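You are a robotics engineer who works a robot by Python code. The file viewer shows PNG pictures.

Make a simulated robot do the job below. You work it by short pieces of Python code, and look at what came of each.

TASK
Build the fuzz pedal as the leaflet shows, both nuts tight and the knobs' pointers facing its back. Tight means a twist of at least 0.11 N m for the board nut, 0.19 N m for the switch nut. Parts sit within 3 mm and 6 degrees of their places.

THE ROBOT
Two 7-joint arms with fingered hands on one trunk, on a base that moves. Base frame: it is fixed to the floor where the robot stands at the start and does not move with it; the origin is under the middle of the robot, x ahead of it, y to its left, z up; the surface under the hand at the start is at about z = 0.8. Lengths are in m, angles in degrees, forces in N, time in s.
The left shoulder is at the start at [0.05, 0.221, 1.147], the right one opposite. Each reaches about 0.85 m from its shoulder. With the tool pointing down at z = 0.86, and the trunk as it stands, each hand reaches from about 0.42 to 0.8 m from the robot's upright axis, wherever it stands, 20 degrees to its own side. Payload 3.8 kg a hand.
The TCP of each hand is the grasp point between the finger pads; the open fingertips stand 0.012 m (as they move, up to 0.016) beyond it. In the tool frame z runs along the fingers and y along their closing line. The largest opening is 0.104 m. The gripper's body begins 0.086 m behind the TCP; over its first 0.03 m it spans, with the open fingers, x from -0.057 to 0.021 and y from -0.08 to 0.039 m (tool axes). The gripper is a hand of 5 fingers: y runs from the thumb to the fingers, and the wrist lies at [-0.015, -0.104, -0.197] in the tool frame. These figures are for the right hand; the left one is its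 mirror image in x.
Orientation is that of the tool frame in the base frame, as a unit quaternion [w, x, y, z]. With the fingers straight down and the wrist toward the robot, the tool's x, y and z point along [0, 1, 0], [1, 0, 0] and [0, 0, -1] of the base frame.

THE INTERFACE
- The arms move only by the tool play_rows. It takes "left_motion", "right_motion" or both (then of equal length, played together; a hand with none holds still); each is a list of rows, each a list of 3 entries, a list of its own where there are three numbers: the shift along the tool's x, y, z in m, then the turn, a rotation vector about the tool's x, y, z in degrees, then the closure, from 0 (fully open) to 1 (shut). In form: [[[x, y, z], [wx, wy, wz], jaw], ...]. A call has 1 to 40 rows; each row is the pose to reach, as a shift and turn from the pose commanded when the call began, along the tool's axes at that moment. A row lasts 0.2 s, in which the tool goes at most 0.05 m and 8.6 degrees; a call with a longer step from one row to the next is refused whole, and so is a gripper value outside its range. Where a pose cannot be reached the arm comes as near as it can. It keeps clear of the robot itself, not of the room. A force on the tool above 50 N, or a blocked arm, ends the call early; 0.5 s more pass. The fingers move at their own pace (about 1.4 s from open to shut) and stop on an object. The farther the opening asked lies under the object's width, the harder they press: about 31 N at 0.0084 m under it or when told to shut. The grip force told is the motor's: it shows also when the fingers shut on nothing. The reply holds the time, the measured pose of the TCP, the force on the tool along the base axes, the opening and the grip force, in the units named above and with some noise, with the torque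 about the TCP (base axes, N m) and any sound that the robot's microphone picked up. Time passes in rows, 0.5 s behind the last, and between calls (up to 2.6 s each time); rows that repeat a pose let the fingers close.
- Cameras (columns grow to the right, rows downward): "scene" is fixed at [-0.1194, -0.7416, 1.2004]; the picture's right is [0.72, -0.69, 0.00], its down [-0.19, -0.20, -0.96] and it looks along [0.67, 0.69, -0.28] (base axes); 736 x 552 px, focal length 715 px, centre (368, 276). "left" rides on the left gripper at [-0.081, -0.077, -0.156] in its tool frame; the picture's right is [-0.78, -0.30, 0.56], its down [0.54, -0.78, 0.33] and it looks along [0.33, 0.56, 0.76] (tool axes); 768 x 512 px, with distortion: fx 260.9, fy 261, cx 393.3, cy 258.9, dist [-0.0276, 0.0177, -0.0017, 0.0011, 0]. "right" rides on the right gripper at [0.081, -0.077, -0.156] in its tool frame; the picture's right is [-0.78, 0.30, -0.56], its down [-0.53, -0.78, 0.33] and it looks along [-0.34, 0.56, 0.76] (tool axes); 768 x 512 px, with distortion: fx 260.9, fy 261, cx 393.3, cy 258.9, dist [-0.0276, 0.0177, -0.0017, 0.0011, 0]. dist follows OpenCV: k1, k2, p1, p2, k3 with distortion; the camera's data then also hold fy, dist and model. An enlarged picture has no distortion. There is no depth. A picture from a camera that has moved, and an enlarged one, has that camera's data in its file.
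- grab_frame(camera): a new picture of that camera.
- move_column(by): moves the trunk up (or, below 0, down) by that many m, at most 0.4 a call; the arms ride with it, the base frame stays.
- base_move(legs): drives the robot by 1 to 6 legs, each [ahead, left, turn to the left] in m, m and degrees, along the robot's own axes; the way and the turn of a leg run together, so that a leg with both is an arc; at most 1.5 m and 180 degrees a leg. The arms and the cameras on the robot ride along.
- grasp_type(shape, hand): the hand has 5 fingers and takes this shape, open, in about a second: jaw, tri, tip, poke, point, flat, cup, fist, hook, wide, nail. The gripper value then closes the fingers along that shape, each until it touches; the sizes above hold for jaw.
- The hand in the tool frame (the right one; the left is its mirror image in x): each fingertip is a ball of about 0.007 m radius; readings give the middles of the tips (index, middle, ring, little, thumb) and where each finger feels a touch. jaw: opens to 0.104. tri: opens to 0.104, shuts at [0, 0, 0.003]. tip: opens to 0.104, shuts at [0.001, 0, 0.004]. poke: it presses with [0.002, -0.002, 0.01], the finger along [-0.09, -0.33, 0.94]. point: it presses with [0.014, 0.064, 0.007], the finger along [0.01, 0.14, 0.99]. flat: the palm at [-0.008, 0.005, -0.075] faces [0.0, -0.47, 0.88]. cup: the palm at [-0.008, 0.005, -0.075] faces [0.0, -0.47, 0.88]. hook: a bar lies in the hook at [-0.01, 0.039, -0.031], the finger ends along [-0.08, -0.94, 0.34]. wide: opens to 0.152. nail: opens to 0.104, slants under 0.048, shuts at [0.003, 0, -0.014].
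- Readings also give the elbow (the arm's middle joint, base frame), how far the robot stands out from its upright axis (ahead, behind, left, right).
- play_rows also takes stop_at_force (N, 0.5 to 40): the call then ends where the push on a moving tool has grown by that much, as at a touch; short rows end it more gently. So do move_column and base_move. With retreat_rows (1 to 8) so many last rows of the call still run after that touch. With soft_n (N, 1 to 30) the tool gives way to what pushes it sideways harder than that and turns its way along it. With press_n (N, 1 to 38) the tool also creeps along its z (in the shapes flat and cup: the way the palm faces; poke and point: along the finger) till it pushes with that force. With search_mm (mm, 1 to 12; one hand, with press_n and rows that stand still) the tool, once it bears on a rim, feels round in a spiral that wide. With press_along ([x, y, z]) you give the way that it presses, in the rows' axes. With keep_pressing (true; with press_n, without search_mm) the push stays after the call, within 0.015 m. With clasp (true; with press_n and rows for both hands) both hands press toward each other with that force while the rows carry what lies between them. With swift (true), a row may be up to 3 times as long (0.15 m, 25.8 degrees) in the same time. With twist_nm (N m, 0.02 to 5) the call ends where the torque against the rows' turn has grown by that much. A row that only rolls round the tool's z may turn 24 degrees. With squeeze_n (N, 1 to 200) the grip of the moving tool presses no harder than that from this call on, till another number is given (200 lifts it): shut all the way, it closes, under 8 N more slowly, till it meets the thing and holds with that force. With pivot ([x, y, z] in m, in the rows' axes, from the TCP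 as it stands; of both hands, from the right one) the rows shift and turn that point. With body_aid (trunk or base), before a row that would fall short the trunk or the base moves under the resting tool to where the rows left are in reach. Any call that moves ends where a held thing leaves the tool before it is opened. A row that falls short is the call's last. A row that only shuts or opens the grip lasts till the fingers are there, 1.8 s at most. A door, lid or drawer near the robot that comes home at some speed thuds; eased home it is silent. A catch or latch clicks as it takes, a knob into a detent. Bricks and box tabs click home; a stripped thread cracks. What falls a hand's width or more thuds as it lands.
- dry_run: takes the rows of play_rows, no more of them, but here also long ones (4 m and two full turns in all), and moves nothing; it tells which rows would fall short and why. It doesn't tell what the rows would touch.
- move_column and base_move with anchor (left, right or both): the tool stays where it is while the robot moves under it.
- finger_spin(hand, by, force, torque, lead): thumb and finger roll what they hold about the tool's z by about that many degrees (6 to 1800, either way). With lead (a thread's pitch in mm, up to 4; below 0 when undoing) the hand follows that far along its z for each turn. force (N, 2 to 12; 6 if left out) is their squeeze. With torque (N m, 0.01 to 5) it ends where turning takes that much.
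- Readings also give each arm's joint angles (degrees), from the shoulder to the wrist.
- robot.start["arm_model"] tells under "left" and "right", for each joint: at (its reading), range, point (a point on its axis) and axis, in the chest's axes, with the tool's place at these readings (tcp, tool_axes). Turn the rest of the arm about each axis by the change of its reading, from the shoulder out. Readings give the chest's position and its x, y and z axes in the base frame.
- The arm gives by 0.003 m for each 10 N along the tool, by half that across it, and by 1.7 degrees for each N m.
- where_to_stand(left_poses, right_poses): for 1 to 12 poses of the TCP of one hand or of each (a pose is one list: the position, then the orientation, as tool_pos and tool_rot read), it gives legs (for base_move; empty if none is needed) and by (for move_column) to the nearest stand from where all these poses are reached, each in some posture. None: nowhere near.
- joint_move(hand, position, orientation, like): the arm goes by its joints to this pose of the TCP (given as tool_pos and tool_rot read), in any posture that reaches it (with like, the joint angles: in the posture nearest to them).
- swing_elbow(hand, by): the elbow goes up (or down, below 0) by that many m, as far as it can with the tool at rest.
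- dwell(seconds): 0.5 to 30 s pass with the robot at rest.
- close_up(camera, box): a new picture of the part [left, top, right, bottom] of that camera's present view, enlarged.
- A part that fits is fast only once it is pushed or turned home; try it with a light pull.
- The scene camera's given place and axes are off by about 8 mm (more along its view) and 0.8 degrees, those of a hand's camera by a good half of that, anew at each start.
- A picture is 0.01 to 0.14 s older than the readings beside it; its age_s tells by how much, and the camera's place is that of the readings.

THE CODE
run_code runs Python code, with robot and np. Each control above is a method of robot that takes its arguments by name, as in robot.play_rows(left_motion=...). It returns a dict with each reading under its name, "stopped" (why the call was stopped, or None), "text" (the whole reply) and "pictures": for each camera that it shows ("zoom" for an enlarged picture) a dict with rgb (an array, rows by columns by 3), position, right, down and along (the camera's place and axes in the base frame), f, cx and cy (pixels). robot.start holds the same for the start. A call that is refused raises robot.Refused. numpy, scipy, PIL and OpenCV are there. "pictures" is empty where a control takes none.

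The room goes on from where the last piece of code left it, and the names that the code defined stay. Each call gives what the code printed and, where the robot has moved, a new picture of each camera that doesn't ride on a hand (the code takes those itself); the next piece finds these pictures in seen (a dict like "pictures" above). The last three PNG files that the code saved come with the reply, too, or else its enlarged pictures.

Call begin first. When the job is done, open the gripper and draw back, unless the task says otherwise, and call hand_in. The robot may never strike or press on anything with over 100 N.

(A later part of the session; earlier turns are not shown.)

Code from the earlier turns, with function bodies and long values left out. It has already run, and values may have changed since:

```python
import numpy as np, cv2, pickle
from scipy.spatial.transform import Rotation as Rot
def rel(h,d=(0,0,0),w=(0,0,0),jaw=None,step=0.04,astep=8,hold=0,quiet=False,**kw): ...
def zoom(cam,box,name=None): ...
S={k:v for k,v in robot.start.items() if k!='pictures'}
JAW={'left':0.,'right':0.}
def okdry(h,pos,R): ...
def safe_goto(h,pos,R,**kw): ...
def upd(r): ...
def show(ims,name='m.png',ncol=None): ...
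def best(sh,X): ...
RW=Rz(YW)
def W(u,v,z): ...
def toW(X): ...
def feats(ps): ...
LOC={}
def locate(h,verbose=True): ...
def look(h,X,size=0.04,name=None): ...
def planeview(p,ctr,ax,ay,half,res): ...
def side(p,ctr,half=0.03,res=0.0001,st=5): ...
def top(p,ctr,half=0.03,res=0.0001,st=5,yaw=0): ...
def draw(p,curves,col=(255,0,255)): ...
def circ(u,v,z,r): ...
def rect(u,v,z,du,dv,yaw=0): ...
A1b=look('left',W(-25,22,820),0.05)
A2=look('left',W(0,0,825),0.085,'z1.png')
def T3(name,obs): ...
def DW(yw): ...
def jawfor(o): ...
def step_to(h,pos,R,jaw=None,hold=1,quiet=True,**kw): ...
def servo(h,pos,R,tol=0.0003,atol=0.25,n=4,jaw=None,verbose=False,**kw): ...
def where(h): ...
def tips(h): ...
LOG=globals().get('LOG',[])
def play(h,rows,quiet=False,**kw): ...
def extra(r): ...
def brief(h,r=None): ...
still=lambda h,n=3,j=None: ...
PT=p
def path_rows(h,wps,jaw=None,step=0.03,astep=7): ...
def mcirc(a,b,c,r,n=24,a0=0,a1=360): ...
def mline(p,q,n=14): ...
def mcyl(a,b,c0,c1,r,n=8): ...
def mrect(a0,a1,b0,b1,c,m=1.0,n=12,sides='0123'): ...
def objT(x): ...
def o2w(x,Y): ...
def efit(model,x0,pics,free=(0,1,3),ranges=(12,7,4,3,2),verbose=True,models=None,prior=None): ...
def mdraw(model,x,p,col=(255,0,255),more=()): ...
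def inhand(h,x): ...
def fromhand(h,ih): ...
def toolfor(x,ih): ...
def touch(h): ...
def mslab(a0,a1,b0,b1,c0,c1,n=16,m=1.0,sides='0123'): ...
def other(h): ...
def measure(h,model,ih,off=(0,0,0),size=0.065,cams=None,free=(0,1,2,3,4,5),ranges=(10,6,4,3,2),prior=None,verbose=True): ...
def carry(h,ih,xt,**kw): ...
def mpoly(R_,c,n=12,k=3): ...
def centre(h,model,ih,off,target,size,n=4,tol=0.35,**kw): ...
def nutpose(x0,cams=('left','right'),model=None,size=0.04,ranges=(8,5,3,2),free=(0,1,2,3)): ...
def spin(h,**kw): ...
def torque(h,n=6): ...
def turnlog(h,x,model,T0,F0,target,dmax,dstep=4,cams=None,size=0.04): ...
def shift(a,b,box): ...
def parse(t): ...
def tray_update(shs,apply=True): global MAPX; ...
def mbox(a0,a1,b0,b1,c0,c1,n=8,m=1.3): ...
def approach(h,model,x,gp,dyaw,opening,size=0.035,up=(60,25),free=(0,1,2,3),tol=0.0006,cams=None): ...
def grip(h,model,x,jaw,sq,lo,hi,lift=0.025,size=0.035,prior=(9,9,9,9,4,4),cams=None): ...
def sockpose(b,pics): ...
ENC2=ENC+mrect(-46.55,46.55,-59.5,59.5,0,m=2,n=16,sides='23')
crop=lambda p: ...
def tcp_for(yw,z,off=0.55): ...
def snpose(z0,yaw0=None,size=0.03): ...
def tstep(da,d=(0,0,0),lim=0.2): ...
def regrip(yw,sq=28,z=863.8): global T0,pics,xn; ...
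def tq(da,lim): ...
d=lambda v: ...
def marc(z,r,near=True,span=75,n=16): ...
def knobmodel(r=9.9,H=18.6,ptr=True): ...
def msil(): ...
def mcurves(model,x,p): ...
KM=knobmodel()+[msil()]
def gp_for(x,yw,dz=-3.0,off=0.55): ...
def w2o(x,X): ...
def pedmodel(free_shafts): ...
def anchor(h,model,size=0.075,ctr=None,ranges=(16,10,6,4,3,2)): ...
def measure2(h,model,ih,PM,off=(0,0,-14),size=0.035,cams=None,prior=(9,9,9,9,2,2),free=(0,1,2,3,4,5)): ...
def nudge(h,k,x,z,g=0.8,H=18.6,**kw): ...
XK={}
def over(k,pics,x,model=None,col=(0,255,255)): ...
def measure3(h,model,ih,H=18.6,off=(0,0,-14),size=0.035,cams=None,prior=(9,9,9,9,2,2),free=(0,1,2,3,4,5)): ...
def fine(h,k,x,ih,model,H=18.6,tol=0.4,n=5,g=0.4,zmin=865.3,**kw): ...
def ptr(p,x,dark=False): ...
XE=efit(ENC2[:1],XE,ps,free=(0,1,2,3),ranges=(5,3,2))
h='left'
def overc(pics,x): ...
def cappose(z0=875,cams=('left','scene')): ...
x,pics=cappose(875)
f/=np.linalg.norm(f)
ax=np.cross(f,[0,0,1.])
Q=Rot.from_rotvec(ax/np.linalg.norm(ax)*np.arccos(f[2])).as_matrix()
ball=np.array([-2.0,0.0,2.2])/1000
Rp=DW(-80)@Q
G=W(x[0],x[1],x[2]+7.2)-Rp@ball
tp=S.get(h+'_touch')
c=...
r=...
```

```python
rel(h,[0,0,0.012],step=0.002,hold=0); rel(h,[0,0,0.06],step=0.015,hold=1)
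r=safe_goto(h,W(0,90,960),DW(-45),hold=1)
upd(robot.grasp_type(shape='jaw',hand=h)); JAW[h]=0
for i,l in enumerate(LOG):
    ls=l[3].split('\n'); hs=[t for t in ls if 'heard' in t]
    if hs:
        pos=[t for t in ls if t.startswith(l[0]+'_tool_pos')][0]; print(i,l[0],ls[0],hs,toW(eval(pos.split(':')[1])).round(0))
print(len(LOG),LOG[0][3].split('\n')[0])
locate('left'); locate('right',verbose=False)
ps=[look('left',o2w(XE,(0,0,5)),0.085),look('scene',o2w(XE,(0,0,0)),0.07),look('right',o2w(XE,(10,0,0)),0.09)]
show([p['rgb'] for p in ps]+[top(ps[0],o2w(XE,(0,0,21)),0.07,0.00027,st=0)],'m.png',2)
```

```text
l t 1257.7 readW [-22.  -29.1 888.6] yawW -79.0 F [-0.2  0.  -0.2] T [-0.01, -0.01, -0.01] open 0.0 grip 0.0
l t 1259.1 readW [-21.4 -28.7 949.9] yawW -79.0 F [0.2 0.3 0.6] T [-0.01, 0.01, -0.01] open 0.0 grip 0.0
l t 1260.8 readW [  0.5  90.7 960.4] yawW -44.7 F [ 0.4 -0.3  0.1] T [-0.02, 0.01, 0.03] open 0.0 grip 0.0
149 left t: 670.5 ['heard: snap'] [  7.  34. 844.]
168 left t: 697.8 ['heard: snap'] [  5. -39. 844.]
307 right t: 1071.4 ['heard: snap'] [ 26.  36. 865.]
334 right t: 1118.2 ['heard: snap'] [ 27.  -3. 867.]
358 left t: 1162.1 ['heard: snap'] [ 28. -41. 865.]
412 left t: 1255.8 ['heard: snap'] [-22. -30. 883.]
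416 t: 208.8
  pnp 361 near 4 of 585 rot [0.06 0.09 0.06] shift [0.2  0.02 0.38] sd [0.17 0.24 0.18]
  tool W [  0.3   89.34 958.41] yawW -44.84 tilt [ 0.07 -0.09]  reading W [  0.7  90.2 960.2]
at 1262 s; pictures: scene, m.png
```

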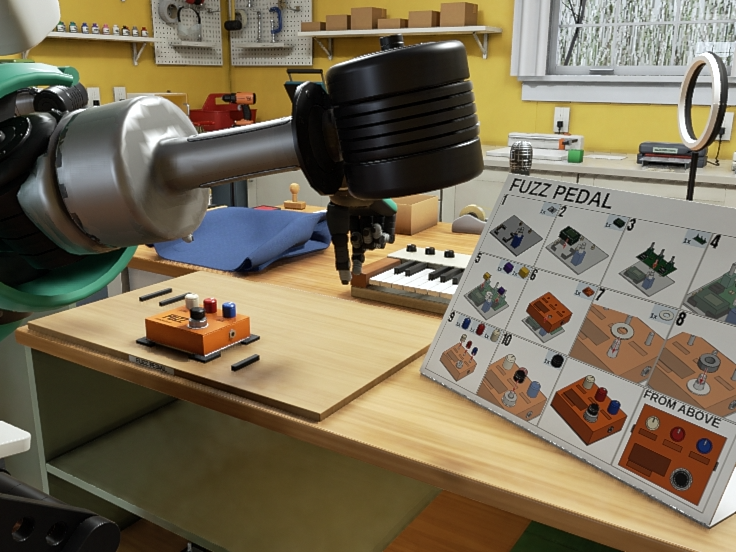

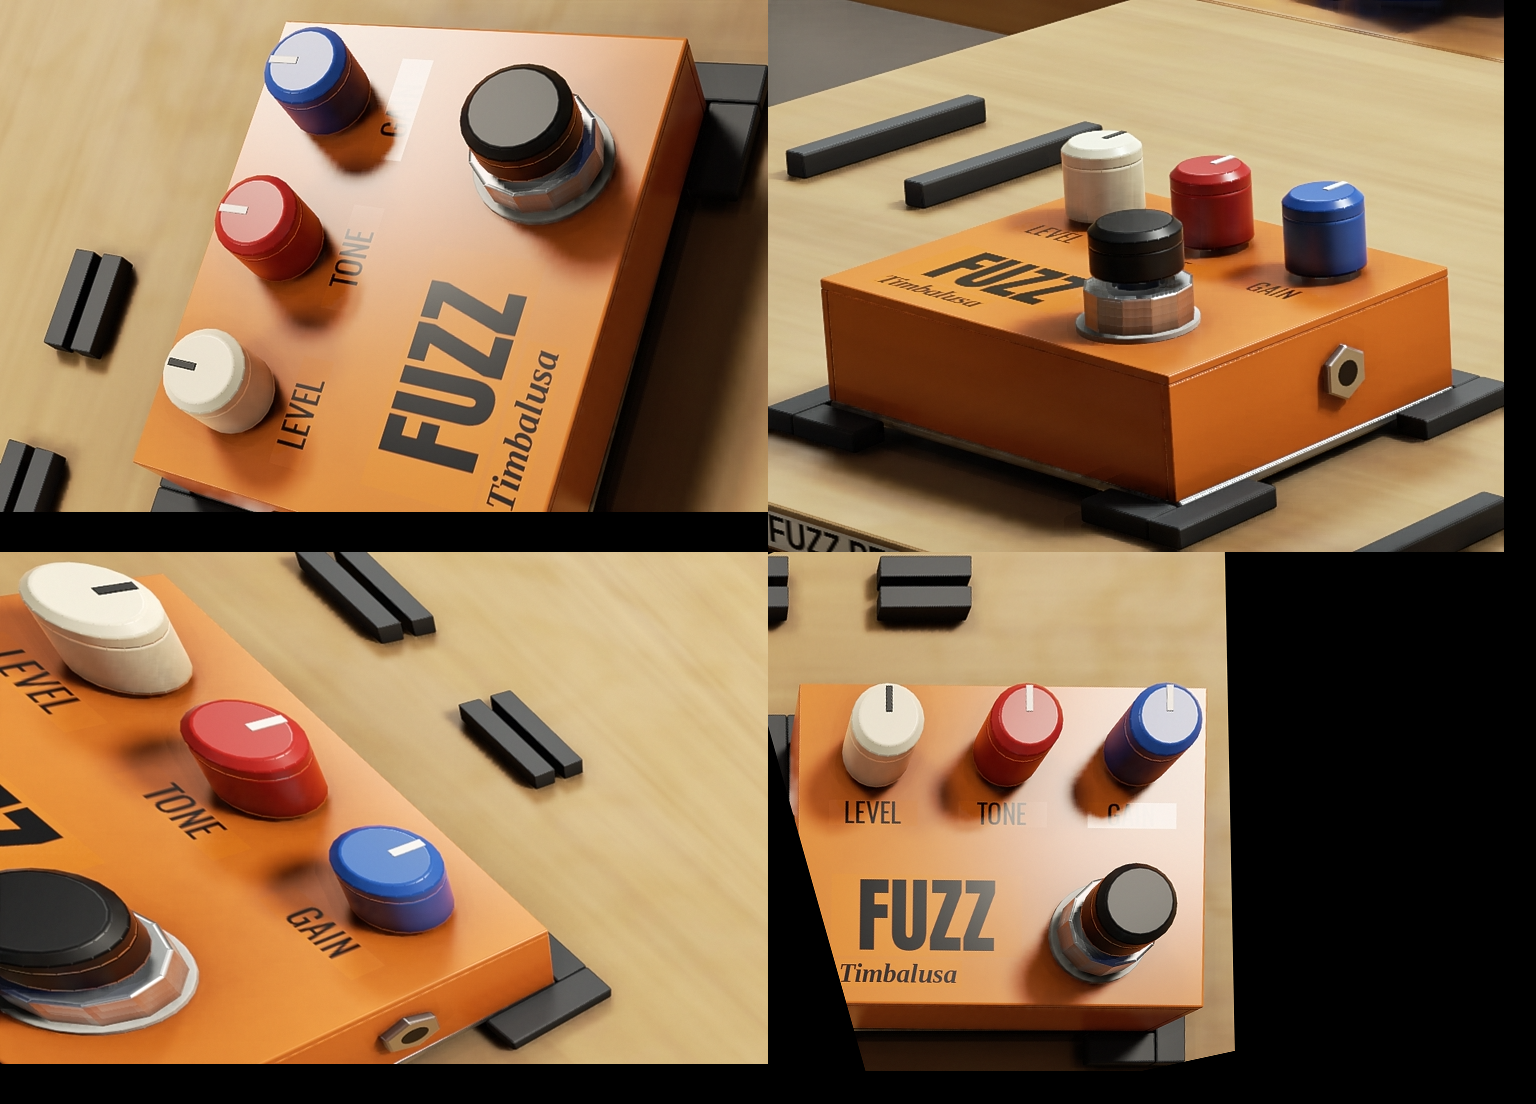

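```python
def fld(t,k):
    for s in t.split('\n'):
        if s.startswith(k+':'): return s.split(':',1)[1].strip()
for i,l in enumerate(LOG[:215]):
    hh=l[0]; pos=toW(eval(fld(l[3],hh+'_tool_pos'))); F=eval(fld(l[3],hh+'_mean force') or fld(l[3],hh+'_ft_force'))
    if pos[2]<880 and abs(pos[0])<70 and abs(pos[1])<70 and (i<75 or i>170):
        print(i,hh[0],fld(l[3],'t'),pos.round(1),np.round(F,1),fld(l[3],hh+'_opening'),fld(l[3],hh+'_gripper_force'),l[2],'STOP' if 'stopped' in l[3] else '')
```

```text
8 r 243.6 [-25.   20.2 856.5] [ 0.3 -0.1 -0.4] 0.022 9.5 {'stop_at_force': 4} 
9 r 246.9 [-24.8  21.2 844. ] [ 0.  -0.4  0.1] 0.0221 10.0 {} 
10 r 250.1 [-23.9  20.9 845.1] [ 0.4  0.  -0.4] 0.0222 9.6 {} 
11 r 253.7 [-23.8  20.4 843. ] [ 0.2  0.9 -0.7] 0.0231 9.4 {} 
12 r 259.2 [-23.2  19.6 841.8] [-0.9  0.5 -0.1] 0.0221 9.7 {} 
13 r 263.1 [-25.4  21.8 839.7] [-1.3  0.2  0.4] 0.0226 10.5 {'stop_at_force': 4} STOP
14 r 268.7 [-24.   21.9 839.8] [-0.7 -0.6  0.1] 0.0232 10.2 {} 
15 r 289.3 [-25.3  22.2 831.1] [-0.3 -0.6  2.1] 0.0223 10.1 {'press_n': 4, 'search_mm': 2} 
16 r 296.4 [-25.4  20.2 831.3] [-0.2  0.   0.1] 0.0361 0.0 {} 
52 l 407.1 [ 27.3  -0.5 867.1] [-0.1  0.3 -0.6] 0.0109 8.1 {'stop_at_force': 3} 
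53 l 408.4 [ 24.3   0.8 857.5] [ 0.7  0.6 -1. ] 0.0109 8.2 {'stop_at_force': 3} 
54 l 409.3 [ 26.    0.3 858. ] [ 0.2  0.5 -0.5] 0.0114 8.1 {'stop_at_force': 3} 
55 l 410.1 [ 26.8   0.8 856.2] [-0.1 -0.9 -0.9] 0.0123 7.8 {'stop_at_force': 3} 
56 l 411.2 [ 26.4   0.2 849.9] [0.8 0.2 2. ] 0.0128 8.0 {'stop_at_force': 3} 
57 l 412.4 [ 25.9   0.9 855.6] [ 0.1  0.1 -0.2] 0.0128 7.8 {} 
58 l 415.9 [ 25.4  -0.2 856. ] [-0.  -0.  -0.3] 0.0132 8.0 {'stop_at_force': 2.5} 
59 l 417.5 [ 25.1   1.1 853.7] [-0.2 -0.4 -0. ] 0.0131 8.4 {'stop_at_force': 2} 
60 l 419.1 [ 26.2   0.4 850.5] [-0.1 -0.2 -0.5] 0.0131 8.2 {'stop_at_force': 2} 
61 l 420.3 [ 24.2  -0.  849.6] [-0.2 -0.3 -0.5] 0.0131 8.1 {'stop_at_force': 2} 
62 l 421.7 [ 25.    1.5 848.5] [ 0.4 -0.7  0.1] 0.0131 8.4 {'stop_at_force': 2} 
63 l 423.1 [ 25.    1.5 847.2] [ 0.2 -1.  -0.1] 0.0131 8.1 {'stop_at_force': 2} 
64 l 424.5 [ 25.5  -0.6 843.8] [ 0.5 -0.9  0.6] 0.0131 8.4 {'stop_at_force': 2} 
65 l 425.9 [ 25.   -0.8 843.3] [-0.4 -2.2  1.8] 0.0135 7.9 {'stop_at_force': 2} STOP
66 l 426.8 [ 25.3   0.1 844.8] [ 0.6 -0.  -1. ] 0.0134 7.8 {} 
67 l 428.4 [ 24.8  -0.3 842.5] [1.1 0.6 0.3] 0.0134 7.5 {'stop_at_force': 2.5} STOP
68 l 429.6 [ 26.   -1.3 842.5] [-0.7 -0.2  0.3] 0.0178 0.0 {} 
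69 l 431.5 [ 24.7  -0.4 843.6] [0.9 0.4 1.2] 0.0174 0.1 {} 
70 l 432.9 [ 23.3  -0.5 846.1] [ 1.9 -0.4  1. ] 0.0191 0.0 {} 
71 l 434.0 [ 26.2  -0.8 851.9] [0.2 0.6 0.3] 0.019 0.1 {} 
171 l 701.1 [  7.1 -38.9 842.9] [-0.6 -0.5  0.5] 0.0213 0.0 {} 
183 l 732.5 [  4.   -1.3 872.2] [-0.2  0.  -1.7] 0.0915 13.8 {'stop_at_force': 2.5} 
184 l 733.7 [  2.4  -1.  870.2] [ 0.   0.  -1.2] 0.0915 14.4 {'stop_at_force': 2.5} 
185 l 734.7 [  3.   -0.7 870.3] [ 0.1 -0.1 -1.5] 0.0915 14.1 {'stop_at_force': 2.5} 
186 l 735.4 [  3.8  -1.7 870.2] [ 0.4 -0.1 -1.5] 0.0915 13.7 {} 
187 l 737.0 [  2.   -1.3 864.5] [-0.1 -0.1 -1.8] 0.0915 13.3 {'stop_at_force': 2.5} 
188 l 738.6 [  3.6  -2.  861.1] [ 0.  -0.  -1.4] 0.0915 13.7 {'stop_at_force': 2.5} 
189 l 740.2 [  2.3  -1.  857.5] [-0.1  0.  -1.6] 0.0915 14.4 {'stop_at_force': 2.5} 
190 l 741.9 [  2.3  -1.5 853.7] [-0.2  0.3 -1. ] 0.0915 14.0 {'stop_at_force': 2.5} 
191 l 743.5 [  1.9  -1.6 848.5] [-0.4  0.1 -1.1] 0.0915 14.0 {'stop_at_force': 2.5} 
192 l 745.1 [  1.8  -3.2 846.7] [ 0.7  0.1 -0.5] 0.0915 14.1 {'stop_at_force': 2.5} STOP
193 l 746.3 [  1.5  -1.3 847.8] [ 0.1  0.  -1.5] 0.0915 14.8 {} 
194 l 748.0 [  1.1  -1.6 847.6] [ 0.5  0.4 -0.4] 0.0917 14.0 {'stop_at_force': 4} STOP
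195 l 749.9 [  2.3  -0.9 847.3] [0.3 0.  0.3] 0.1004 0.1 {} 
207 l 776.3 [-23.7 -27.5 865.3] [ 0.1  0.3 -0.1] 0.023 4.6 {'stop_at_force': 2.5} 
208 l 778.3 [-23.3 -28.5 855.9] [ 0.2 -0.1  0.2] 0.023 5.1 {'stop_at_force': 1.5} 
209 l 779.3 [-24.6 -27.6 855.8] [ 0.2 -0.1 -0.4] 0.023 5.4 {'stop_at_force': 2.5} 
210 l 780.3 [-24.1 -28.9 853.7] [ 0.2  0.3 -0.1] 0.023 5.3 {'stop_at_force': 2.5} 
211 l 782.6 [-22.5 -28.7 845.7] [-0.2  0.4  0.5] 0.023 4.5 {'stop_at_force': 1.5} 
212 l 784.3 [-23.1 -28.9 852.6] [-0.7 -0.5  0.4] 0.0354 0.0 {}
at 1262 s; pictures: none, as the robot has not moved
```

```python
import os,time
print([t for t in LOG[15][3].split('\n') if not t.startswith(('left','trunk','robot x','stands','chest','right_joint','right_elbow'))])
print(len(LOG[15][1]),LOG[15][1][-1])
print(sorted([(f,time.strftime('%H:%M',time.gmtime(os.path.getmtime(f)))) for f in os.listdir('.')],key=lambda t:t[1]))
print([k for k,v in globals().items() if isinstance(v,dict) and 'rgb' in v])
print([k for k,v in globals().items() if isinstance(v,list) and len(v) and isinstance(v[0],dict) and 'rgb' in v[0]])
r=safe_goto('right',W(90,-150,960),DW(-20),hold=1)
a=zoom('scene',[480,190,603,282]); b=zoom('scene',[595,205,718,297]); c=zoom('scene',[455,258,578,350])
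show([a['rgb'],b['rgb'],c['rgb']],'m.png',2)
```

```text
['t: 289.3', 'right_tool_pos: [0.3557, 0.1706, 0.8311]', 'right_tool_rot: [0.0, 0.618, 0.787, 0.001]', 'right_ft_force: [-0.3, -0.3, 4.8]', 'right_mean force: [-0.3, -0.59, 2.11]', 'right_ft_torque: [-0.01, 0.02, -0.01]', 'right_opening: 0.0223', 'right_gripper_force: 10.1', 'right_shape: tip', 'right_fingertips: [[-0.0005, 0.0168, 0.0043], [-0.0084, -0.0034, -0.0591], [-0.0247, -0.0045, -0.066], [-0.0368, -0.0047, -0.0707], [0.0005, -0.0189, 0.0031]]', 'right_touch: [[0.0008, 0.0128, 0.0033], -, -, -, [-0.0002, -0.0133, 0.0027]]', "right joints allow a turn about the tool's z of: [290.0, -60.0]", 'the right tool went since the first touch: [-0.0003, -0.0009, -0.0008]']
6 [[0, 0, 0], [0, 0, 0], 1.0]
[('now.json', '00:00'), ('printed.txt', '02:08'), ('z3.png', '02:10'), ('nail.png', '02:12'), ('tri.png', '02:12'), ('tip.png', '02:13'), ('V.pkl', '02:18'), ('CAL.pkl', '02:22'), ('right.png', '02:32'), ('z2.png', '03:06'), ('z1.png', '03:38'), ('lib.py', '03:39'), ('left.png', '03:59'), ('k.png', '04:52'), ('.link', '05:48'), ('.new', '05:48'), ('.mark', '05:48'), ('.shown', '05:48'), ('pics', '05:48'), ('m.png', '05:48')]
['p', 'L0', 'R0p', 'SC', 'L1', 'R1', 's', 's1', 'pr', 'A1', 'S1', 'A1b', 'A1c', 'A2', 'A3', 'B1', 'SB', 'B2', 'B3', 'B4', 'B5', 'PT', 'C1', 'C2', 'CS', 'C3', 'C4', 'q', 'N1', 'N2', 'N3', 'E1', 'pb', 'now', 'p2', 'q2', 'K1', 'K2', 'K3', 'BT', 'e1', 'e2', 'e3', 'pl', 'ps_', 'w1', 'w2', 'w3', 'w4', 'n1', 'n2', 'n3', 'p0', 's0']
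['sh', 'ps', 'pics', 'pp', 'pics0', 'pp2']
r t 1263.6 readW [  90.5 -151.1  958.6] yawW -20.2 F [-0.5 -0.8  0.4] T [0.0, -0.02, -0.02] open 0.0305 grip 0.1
at 1264 s; pictures: scene, m.png
```

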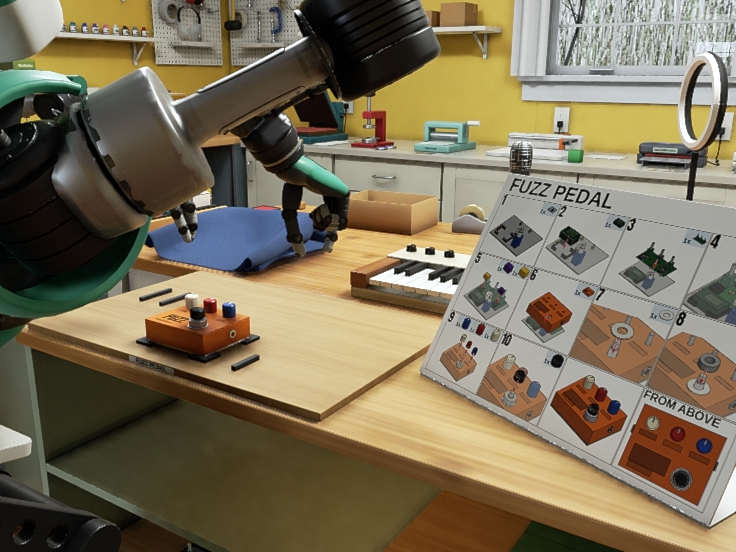

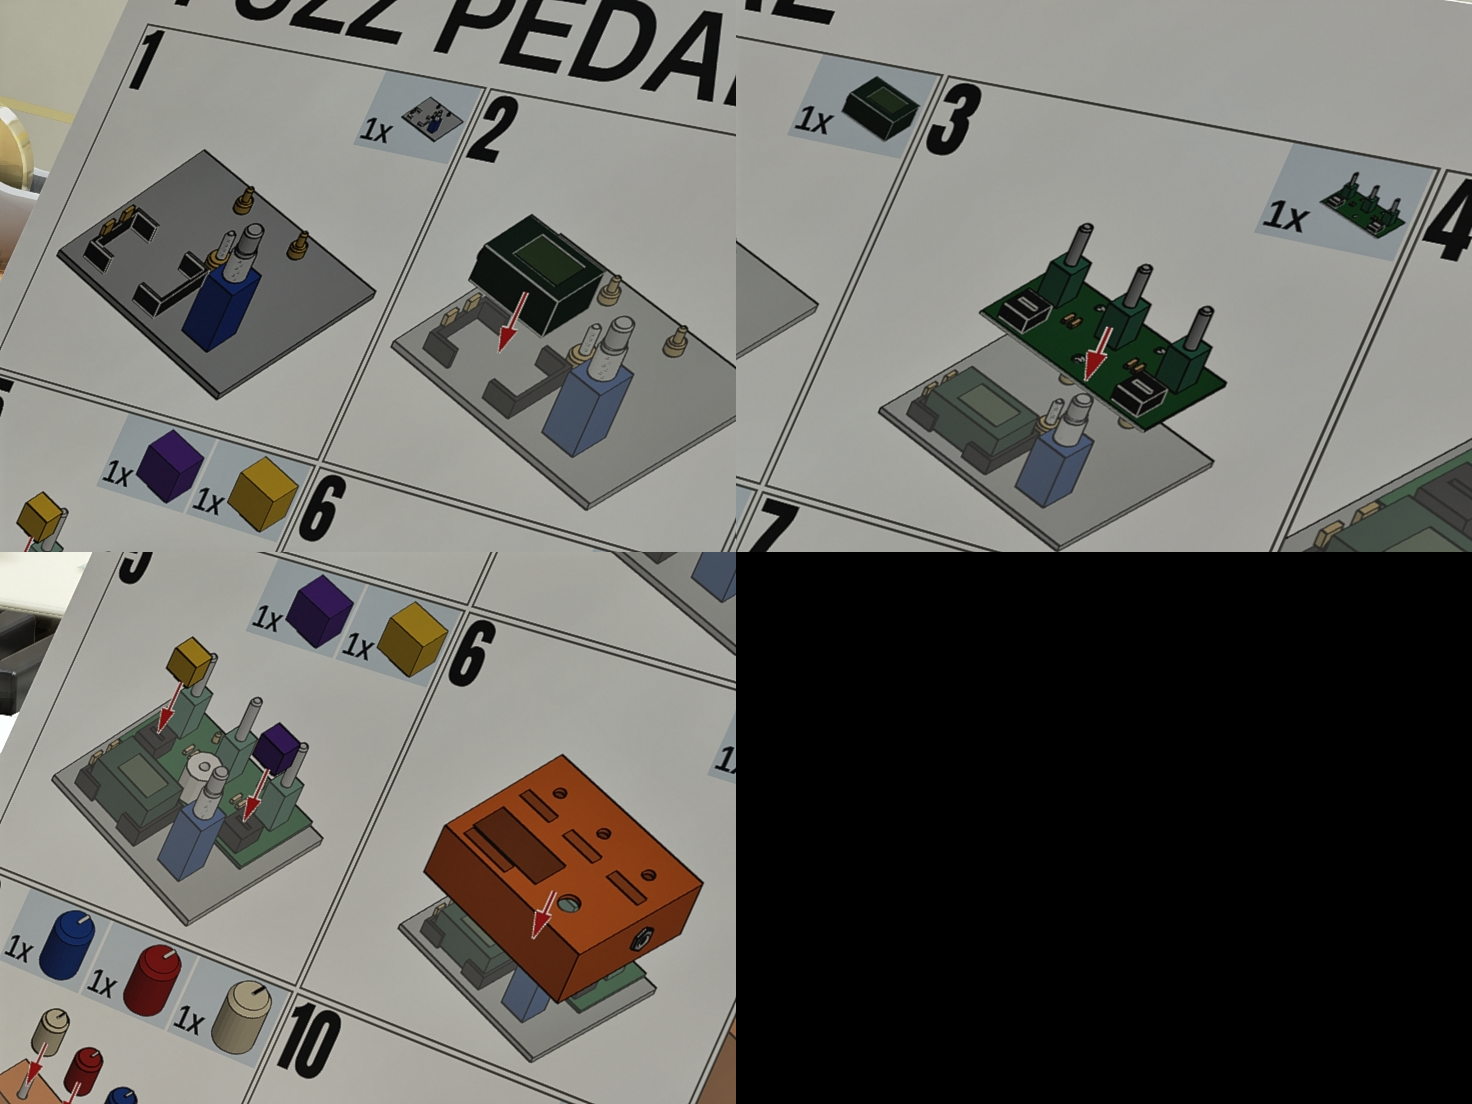

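```python
names=['A1','A1b','A2','A3','B1','B2','B3','B4','B5','PT','C1','C2','C3','C4','E1','pb','K1','K2','K3','BT']
ims=[]
for n in names:
    im=cv2.resize(np.asarray(globals()[n]['rgb']).astype(np.uint8),(384,256)); cv2.putText(im,n,(5,20),0,0.7,(255,0,0),2); ims.append(im)
show(ims,'m.png',4)
```

```text
at 1264 s; pictures: m.png
```

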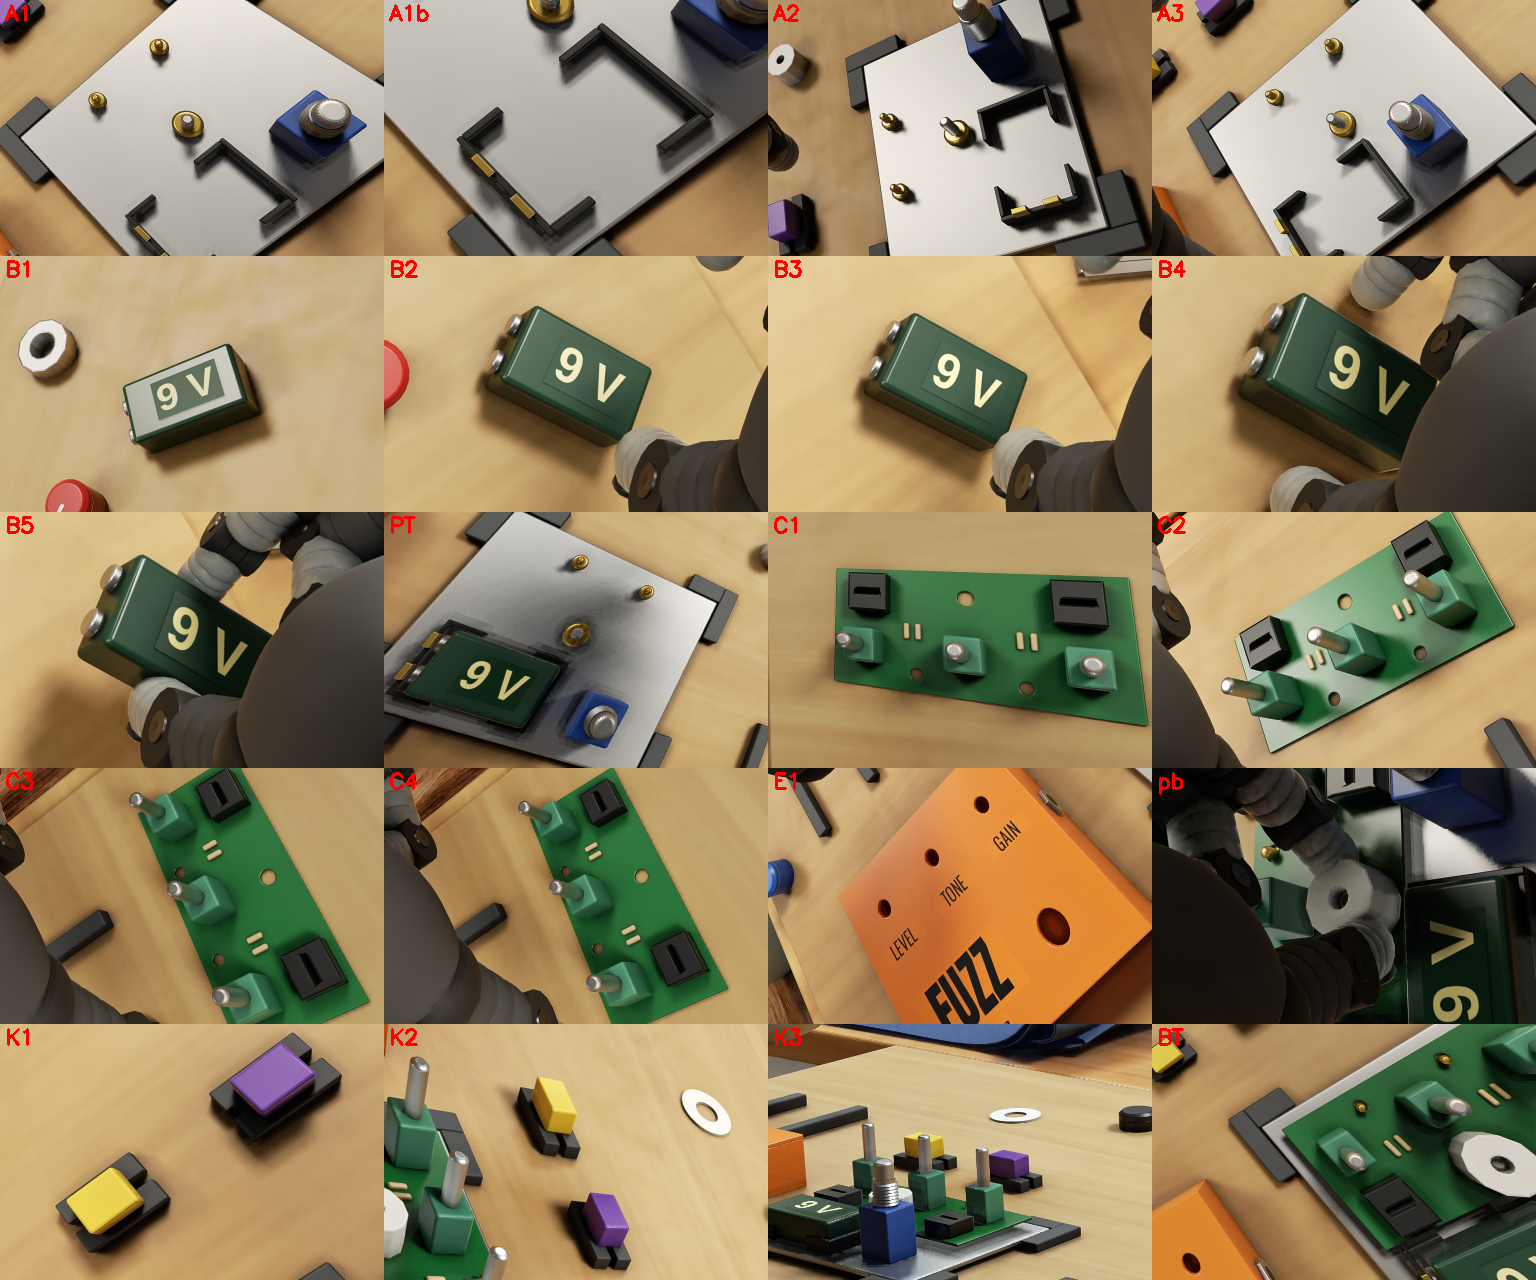

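```python
def ismodel(v): return isinstance(v,list) and len(v) and isinstance(v[0],tuple) and len(v[0])==2 and v[0][0] in ('c','cyl','slab','box')
for kk,v in list(globals().items()):
    if ismodel(v) and kk not in ('SN','KM','CM','PM','PL','SHM'):
        print(kk,[(m[0],np.round(np.r_[m[1].min(0),m[1].max(0)],1).tolist()) if m[0]=='c' else m for m in v][:9])
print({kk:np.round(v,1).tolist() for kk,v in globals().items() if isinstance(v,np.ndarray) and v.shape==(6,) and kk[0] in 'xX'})
show([top(A1b,W(-26,20,819),0.035,0.0001,st=0),top(A2,W(-26,20,819),0.035,0.0001,st=0),top(PT,W(-26,20,826),0.035,0.0001,st=0),top(A1b,W(-26,20,826),0.035,0.0001,st=0)],'m.png',2)
```

```text
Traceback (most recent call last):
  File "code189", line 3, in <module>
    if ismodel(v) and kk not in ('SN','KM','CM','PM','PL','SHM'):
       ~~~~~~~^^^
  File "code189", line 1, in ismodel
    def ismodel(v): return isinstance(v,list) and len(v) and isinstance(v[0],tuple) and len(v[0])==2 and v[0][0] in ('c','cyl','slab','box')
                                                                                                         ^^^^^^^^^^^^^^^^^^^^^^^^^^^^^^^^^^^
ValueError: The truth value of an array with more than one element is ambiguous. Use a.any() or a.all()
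at 1264 s; pictures: none, as the robot has not moved
```

```python
def ismodel(v): return isinstance(v,list) and len(v) and isinstance(v[0],tuple) and len(v[0])==2 and isinstance(v[0][0],str) and v[0][0] in ('c','cyl','slab','box')
for kk,v in list(globals().items()):
    if ismodel(v) and kk not in ('SN','KM','CM','PM','PL','SHM'):
        print(kk,[np.round(np.r_[m[1].min(0),m[1].max(0)],1).tolist() if m[0]=='c' else m for m in v][:8])
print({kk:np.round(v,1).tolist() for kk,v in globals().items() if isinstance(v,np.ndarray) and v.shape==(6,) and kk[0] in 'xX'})
show([A1b['rgb'],cv2.resize(np.asarray(A2['rgb'])[150:490,380:740].astype(np.uint8),None,fx=1.5,fy=1.5,interpolation=cv2.INTER_CUBIC),top(PT,W(-26,20,826),0.035,0.0001,st=0),top(A1b,W(-26,20,826),0.035,0.0001,st=0)],'m.png',2)
```

```text
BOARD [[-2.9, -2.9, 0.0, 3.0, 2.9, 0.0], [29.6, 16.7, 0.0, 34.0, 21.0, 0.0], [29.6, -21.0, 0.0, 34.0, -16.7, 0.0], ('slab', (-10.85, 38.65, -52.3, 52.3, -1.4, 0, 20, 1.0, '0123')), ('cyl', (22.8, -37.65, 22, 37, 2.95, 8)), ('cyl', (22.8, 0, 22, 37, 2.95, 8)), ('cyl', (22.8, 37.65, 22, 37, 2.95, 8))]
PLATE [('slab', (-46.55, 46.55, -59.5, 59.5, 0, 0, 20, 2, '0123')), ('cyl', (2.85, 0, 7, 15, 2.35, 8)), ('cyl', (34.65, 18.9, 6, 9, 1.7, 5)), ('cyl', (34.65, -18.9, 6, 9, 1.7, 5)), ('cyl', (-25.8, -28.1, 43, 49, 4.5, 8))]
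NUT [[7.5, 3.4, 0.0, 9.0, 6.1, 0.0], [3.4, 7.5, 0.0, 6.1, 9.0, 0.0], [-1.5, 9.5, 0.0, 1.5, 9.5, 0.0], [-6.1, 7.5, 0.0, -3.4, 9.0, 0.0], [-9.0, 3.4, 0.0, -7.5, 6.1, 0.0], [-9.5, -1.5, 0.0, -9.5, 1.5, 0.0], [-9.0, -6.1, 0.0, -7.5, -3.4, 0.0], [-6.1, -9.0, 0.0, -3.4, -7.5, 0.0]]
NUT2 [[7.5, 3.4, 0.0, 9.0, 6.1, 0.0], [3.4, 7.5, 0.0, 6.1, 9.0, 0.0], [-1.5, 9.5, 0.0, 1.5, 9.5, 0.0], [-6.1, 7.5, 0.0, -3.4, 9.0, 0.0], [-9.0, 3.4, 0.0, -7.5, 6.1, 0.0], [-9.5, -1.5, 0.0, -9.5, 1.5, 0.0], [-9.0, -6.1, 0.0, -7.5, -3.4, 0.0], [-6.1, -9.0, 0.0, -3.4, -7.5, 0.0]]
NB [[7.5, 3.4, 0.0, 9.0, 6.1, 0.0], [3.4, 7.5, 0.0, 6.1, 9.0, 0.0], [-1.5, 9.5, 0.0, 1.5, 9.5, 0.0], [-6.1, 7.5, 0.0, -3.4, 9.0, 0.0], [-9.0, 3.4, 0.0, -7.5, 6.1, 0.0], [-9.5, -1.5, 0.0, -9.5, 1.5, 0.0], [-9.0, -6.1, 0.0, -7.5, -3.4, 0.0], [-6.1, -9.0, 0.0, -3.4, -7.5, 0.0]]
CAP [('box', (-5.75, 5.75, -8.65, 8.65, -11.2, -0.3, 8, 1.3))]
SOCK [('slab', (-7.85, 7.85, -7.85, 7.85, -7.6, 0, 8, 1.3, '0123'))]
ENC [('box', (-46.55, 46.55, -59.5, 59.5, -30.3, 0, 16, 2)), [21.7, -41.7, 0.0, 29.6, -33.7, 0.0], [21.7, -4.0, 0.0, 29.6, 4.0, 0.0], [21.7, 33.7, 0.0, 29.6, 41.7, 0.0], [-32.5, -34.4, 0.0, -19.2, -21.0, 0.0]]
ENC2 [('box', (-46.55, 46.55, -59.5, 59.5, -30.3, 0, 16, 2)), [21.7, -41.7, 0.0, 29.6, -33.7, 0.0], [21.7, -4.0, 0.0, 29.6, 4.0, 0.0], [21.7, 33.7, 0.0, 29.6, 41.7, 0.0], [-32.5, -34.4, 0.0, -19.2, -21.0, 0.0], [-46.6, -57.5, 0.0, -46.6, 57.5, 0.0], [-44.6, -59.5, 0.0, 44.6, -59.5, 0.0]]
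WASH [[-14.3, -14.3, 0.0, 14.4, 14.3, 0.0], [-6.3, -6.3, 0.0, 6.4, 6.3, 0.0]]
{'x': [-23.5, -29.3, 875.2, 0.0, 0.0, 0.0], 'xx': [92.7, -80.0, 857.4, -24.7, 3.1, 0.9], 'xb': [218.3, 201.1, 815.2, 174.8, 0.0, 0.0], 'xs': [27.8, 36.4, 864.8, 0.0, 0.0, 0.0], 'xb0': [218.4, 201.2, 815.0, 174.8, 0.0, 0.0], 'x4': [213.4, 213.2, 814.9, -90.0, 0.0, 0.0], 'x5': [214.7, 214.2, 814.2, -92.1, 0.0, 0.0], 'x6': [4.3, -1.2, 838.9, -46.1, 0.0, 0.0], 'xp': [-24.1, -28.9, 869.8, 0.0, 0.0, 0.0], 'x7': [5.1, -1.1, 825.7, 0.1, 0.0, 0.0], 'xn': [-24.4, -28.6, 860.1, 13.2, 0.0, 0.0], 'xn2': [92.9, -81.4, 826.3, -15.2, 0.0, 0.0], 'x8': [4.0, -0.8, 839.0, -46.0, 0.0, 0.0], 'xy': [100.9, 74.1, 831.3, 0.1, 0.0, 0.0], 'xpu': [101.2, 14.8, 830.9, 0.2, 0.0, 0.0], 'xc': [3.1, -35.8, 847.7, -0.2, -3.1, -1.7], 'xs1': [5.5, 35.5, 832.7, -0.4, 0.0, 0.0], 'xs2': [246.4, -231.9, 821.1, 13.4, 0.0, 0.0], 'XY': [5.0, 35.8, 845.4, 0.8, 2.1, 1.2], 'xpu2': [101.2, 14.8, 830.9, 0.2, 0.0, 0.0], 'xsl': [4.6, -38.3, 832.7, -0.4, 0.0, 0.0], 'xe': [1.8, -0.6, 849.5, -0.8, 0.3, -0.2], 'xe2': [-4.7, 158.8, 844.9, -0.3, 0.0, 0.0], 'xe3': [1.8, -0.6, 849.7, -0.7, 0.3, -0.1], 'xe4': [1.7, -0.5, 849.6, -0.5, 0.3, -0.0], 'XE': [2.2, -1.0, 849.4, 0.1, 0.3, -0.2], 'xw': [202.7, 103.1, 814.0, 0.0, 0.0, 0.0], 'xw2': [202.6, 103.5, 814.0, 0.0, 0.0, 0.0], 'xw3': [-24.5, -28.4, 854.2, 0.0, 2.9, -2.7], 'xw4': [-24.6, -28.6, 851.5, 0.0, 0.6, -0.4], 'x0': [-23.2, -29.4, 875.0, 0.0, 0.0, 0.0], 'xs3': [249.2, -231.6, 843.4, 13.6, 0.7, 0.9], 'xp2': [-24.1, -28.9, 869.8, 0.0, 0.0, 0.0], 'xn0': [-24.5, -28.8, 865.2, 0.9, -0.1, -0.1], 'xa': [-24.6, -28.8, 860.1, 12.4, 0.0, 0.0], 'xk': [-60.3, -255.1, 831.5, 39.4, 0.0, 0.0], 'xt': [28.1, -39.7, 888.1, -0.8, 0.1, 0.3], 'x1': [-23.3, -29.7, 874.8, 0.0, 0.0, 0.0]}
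at 1264 s; pictures: m.png
```

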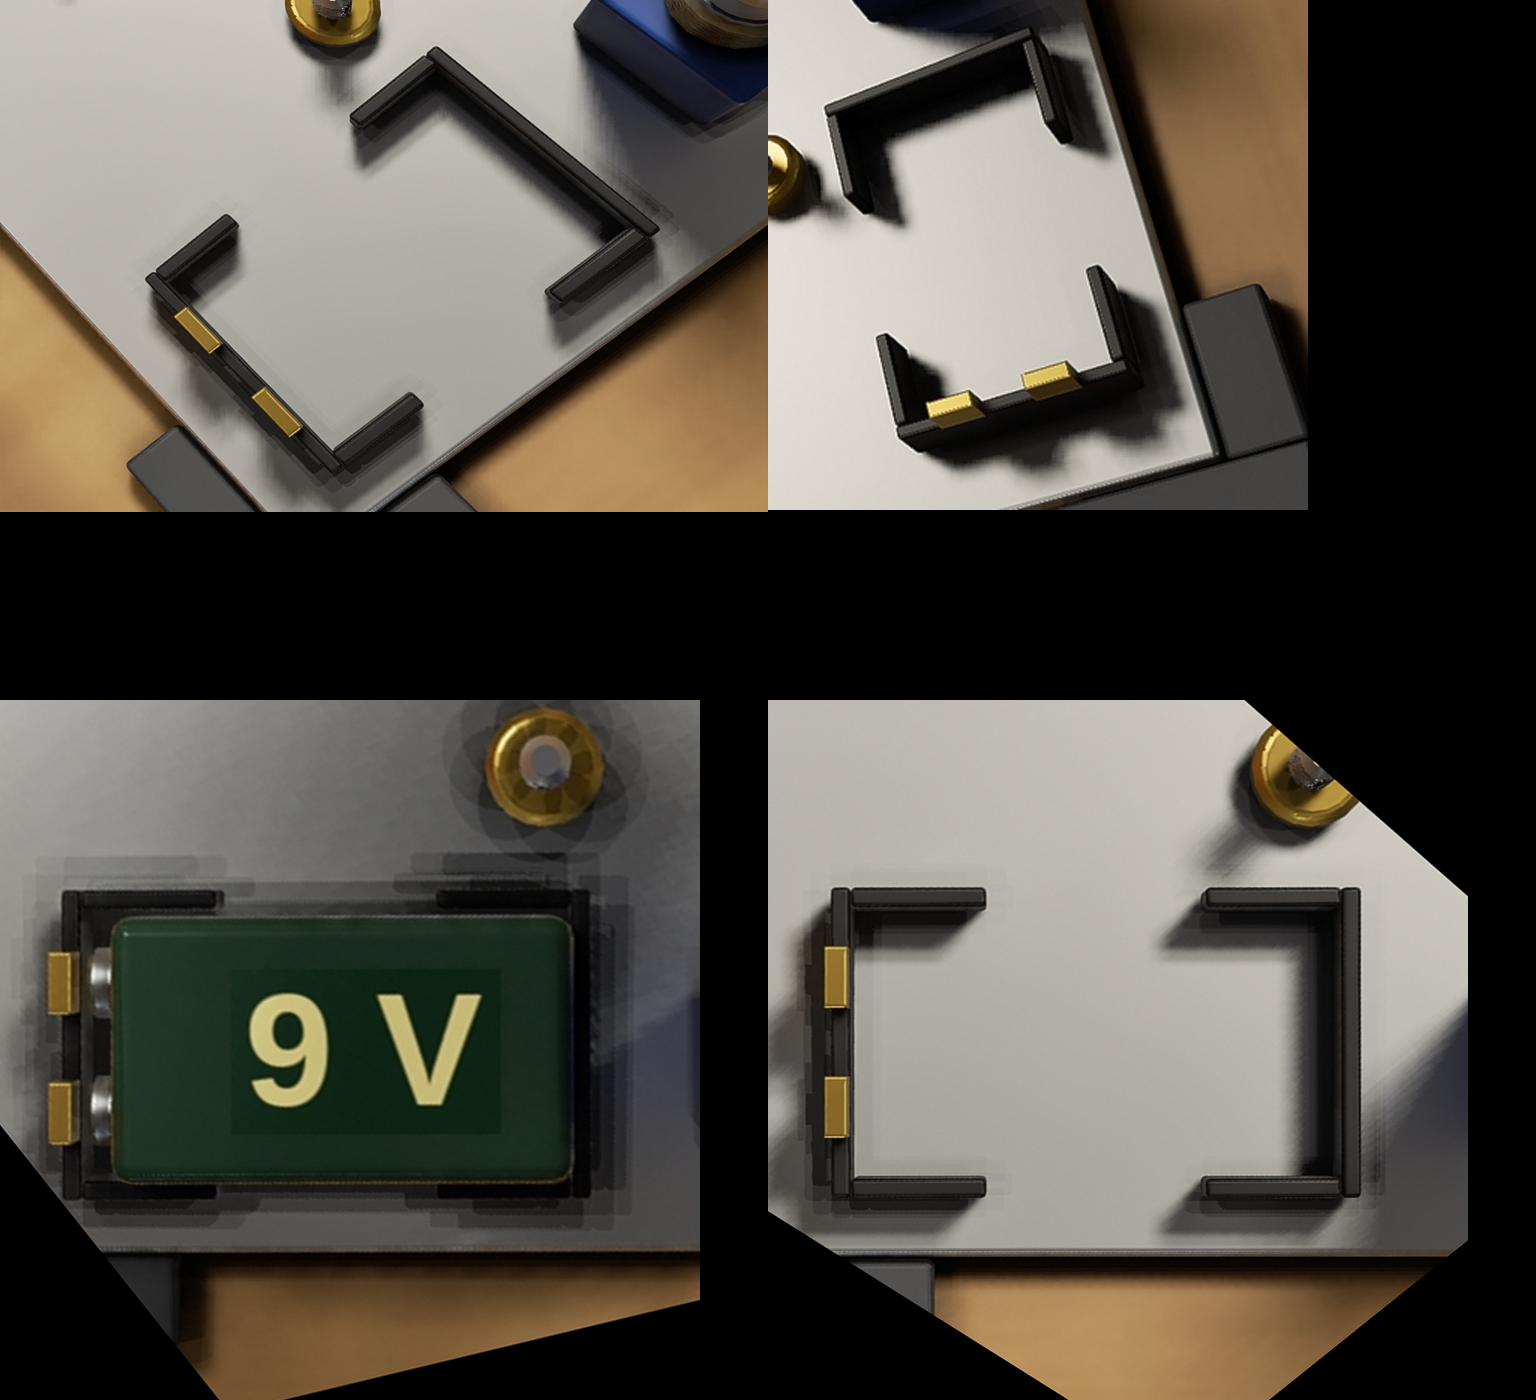

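```python
h='left'
upd(robot.grasp_type(shape='poke',hand=h)); JAW[h]=0
r=safe_goto('right',W(60,-235,960),DW(10))
Rp=DW(-80)@Q; G=W(-22,20,849.5+7.2)-Rp@ball
print(okdry(h,G+[0,0,0.05],Rp),okdry(h,G+[0,0,-0.008],Rp))
r=safe_goto(h,G+[0,0,0.05],Rp,astep=5,hold=2)
if r and not r['stopped']:
    locate(h,verbose=False); r=step_to(h,G+[0,0,0.005],Rp,step=0.005,hold=2,stop_at_force=2.5)
    if not r['stopped']:
        r=rel(h,[0,0,-0.006],step=0.0006,hold=2,stop_at_force=2.5); locate(h,verbose=False); tips(h)
        tp=S.get(h+'_touch')
        if tp and tp[0] and not any(tp[1:]):
            for i in range(9):
                r=rel(h,[0,0,-0.001],step=0.0005,hold=2,stop_at_force=8)
                F=RW.T@np.array(S.get(h+'_mean force') or S[h+'_ft_force'])
                if 'heard' in r['text'] or r['stopped'] or F[2]>13.5 or np.linalg.norm(F[:2])>4 or abs(S[h+'_fingertips'][0][1])>0.004: break
s=look('scene',W(-10,0,865),0.07)
rel(h,[0,0,0.012],step=0.002,quiet=True); rel(h,[0,0,0.07],step=0.015,hold=1)
show([s['rgb']],'m.png',1)
```

```text
r t 1266.7 readW [  58.9 -233.6  961.6] yawW 10.0 F [0.6 0.3 0.9] T [0.01, 0.02, 0.02] open 0.0305 grip 0.1
(True, 'every row is in reach') (True, 'every row is in reach')
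l t 1268.9 readW [-21.1  21.2 907.4] yawW -79.3 F [-0.3 -0.1  0.1] T [0.0, -0.03, -0.01] open 0.0 grip 0.1
l t 1274.1 readW [-20.   22.1 857.6] yawW -78.7 F [0.2 0.  0.5] T [0.01, 0.02, 0.03] open 0.0 grip 0.1
  index [-21.5  18.7 855.8] middle [-10.4  41.8 900.3] thumb [-25.   36.3 897.3] mid [-23.3  27.5 876.5] {'left_touch': [[-0.002, -0.0025, 0.0087], None, None, None, None]}
l t 1275.3 readW [-20.2  22.3 857.1] yawW -78.7 F [ 0.1 -0.1  2.6] T [-0.07, 0.02, 0.0] open 0.0 grip 0.0
l t 1276.6 readW [-19.9  21.7 856.1] yawW -78.7 F [-0.2  0.3  2.9] T [-0.04, -0.02, 0.0] open 0.0 grip 0.1
l t 1277.6 readW [-20.1  22.3 856.4] yawW -78.7 F [-0.7  1.5  6.1] T [-0.02, -0.02, 0.0] open 0.0 grip 0.0
l t 1278.8 readW [-20.5  21.7 858.2] yawW -78.7 F [-0.7  1.3  7.3] T [-0.05, 0.02, -0.01] open 0.0 grip 0.1
l t 1280.0 readW [-20.7  21.9 858.1] yawW -78.9 F [-0.8  1.7  9.3] T [-0.04, -0.01, -0.02] open 0.0 grip 0.1
l t 1281.2 readW [-20.5  21.4 858.1] yawW -78.8 F [-1.5  2.1 12.1] T [-0.07, 0.01, -0.01] open 0.0 grip 0.1
l t 1282.4 readW [-20.4  21.5 858.1] yawW -78.6 F [-0.1  0.8 12.1] T [-0.06, -0.02, 0.05] open 0.0 grip 0.1
l t 1283.7 readW [-20.7  21.8 858. ] yawW -78.7 F [-1.4  1.8 15.1] T [-0.08, 0.02, -0.05] open 0.0 grip 0.1
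l t 1286.8 readW [-19.3  21.6 932.3] yawW -78.9 F [-0.1 -0.1  0.4] T [0.01, 0.01, 0.01] open 0.0 grip 0.2
at 1287 s; pictures: scene, m.png
```

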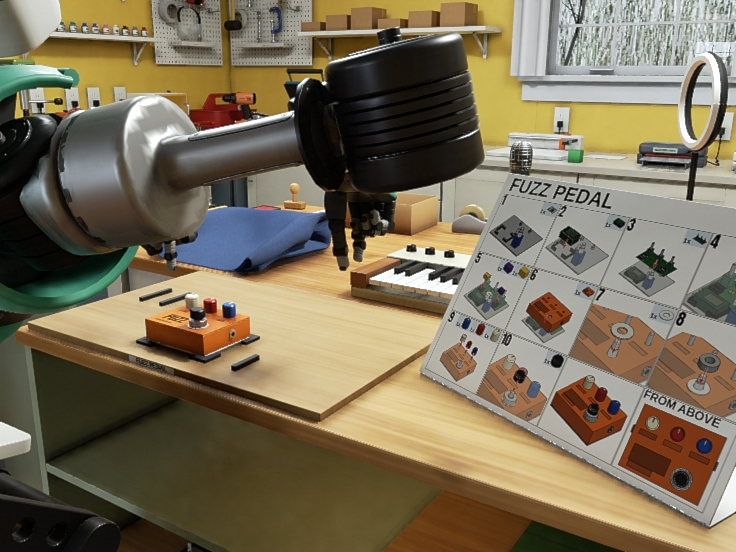

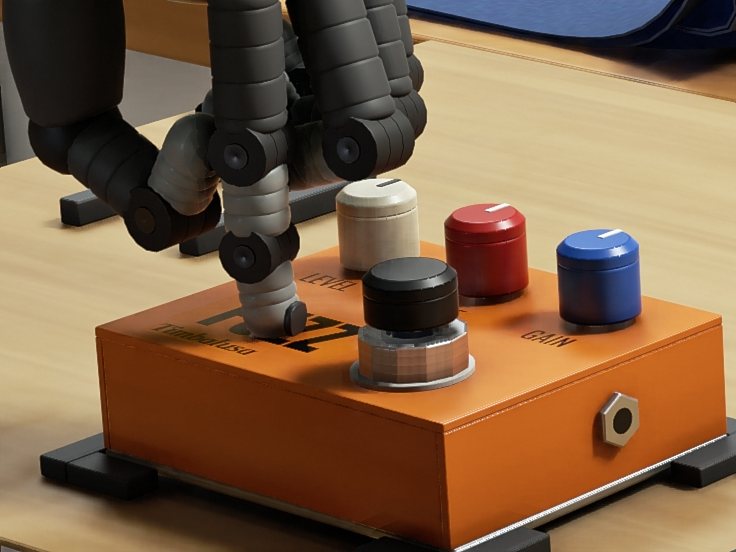

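```python
r=safe_goto('left',W(20,90,965),DW(-35),hold=1)
upd(robot.grasp_type(shape='jaw',hand='left')); JAW['left']=0
upd(robot.grasp_type(shape='jaw',hand='right')); JAW['right']=0
locate('left',verbose=False)
ps=[look('left',o2w(XE,(0,0,5)),0.095),look('scene',o2w(XE,(0,0,0)),0.07)]
XE=efit(ENC2[:1],XE,ps,free=(0,1,2,3,4,5),ranges=(5,3,2))
for kk in ('cream','red','blue'):
    pp=[look('left',o2w(XK[kk],(0,0,-6)),0.03),look('scene',o2w(XK[kk],(0,0,-6)),0.03)]
    print(kk); XK[kk]=efit(KM,XK[kk],pp,free=(0,1,2,3),ranges=(6,4,3,2)); ptr(pp[0],XK[kk],dark=(kk=='cream'))
xc_,_=cappose(875)
tp_=top(ps[0],o2w(XE,(0,0,21)),0.07,0.00027,st=0)
r=safe_goto('left',W(40,215,1000),DW(-25),hold=1); r=safe_goto('right',W(60,-215,1000),DW(-15),hold=1)
upd(robot.dwell(seconds=2)); print(S['left_opening'],S['right_opening'],S.get('left_touch'),S.get('right_touch'))
show([tp_,look('scene',o2w(XE,(0,0,0)),0.07)['rgb']],'m.png',2)
```

```text
l t 1288.8 readW [ 18.4  88.  964.4] yawW -35.0 F [1.  0.4 0.3] T [-0.02, 0.01, -0.02] open 0.0 grip 0.0
  fit [  2.    -1.   849.15  -0.74   0.52  -0.18] n 163 inl 0.72 med 0.41
cream
  fit [ 28.07  36.32 870.69  -0.31  -0.38   0.26] n 164 inl 0.86 med 0.49
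   pointer axis 0.0 centroid dir -0.1 size [1.79 7.1 ]
red
  fit [ 28.16  -1.6  870.65   0.26   0.     0.  ] n 170 inl 0.90 med 0.26
   pointer axis 0.7 centroid dir 0.4 size [1.77 6.88]
blue
  fit [ 28.33 -39.49 870.57  -0.25   0.     0.  ] n 176 inl 0.86 med 0.28
   pointer axis 0.2 centroid dir -0.5 size [1.65 6.79]
  fit [-23.67 -29.31 875.12   0.     0.     0.  ] n 145 inl 0.71 med 0.64
l t 1300.8 readW [  39.1  216.  1000.7] yawW -25.1 F [ 0.5 -0.   0.7] T [0.0, 0.01, 0.0] open 0.0954 grip 0.1
r t 1302.4 readW [  60.2 -213.4  998.8] yawW -15.0 F [ 0.2 -0.7 -1.4] T [-0.03, 0.03, -0.02] open 0.0957 grip 0.1
0.0954 0.0957 None None
at 1305 s; pictures: scene, m.png
```

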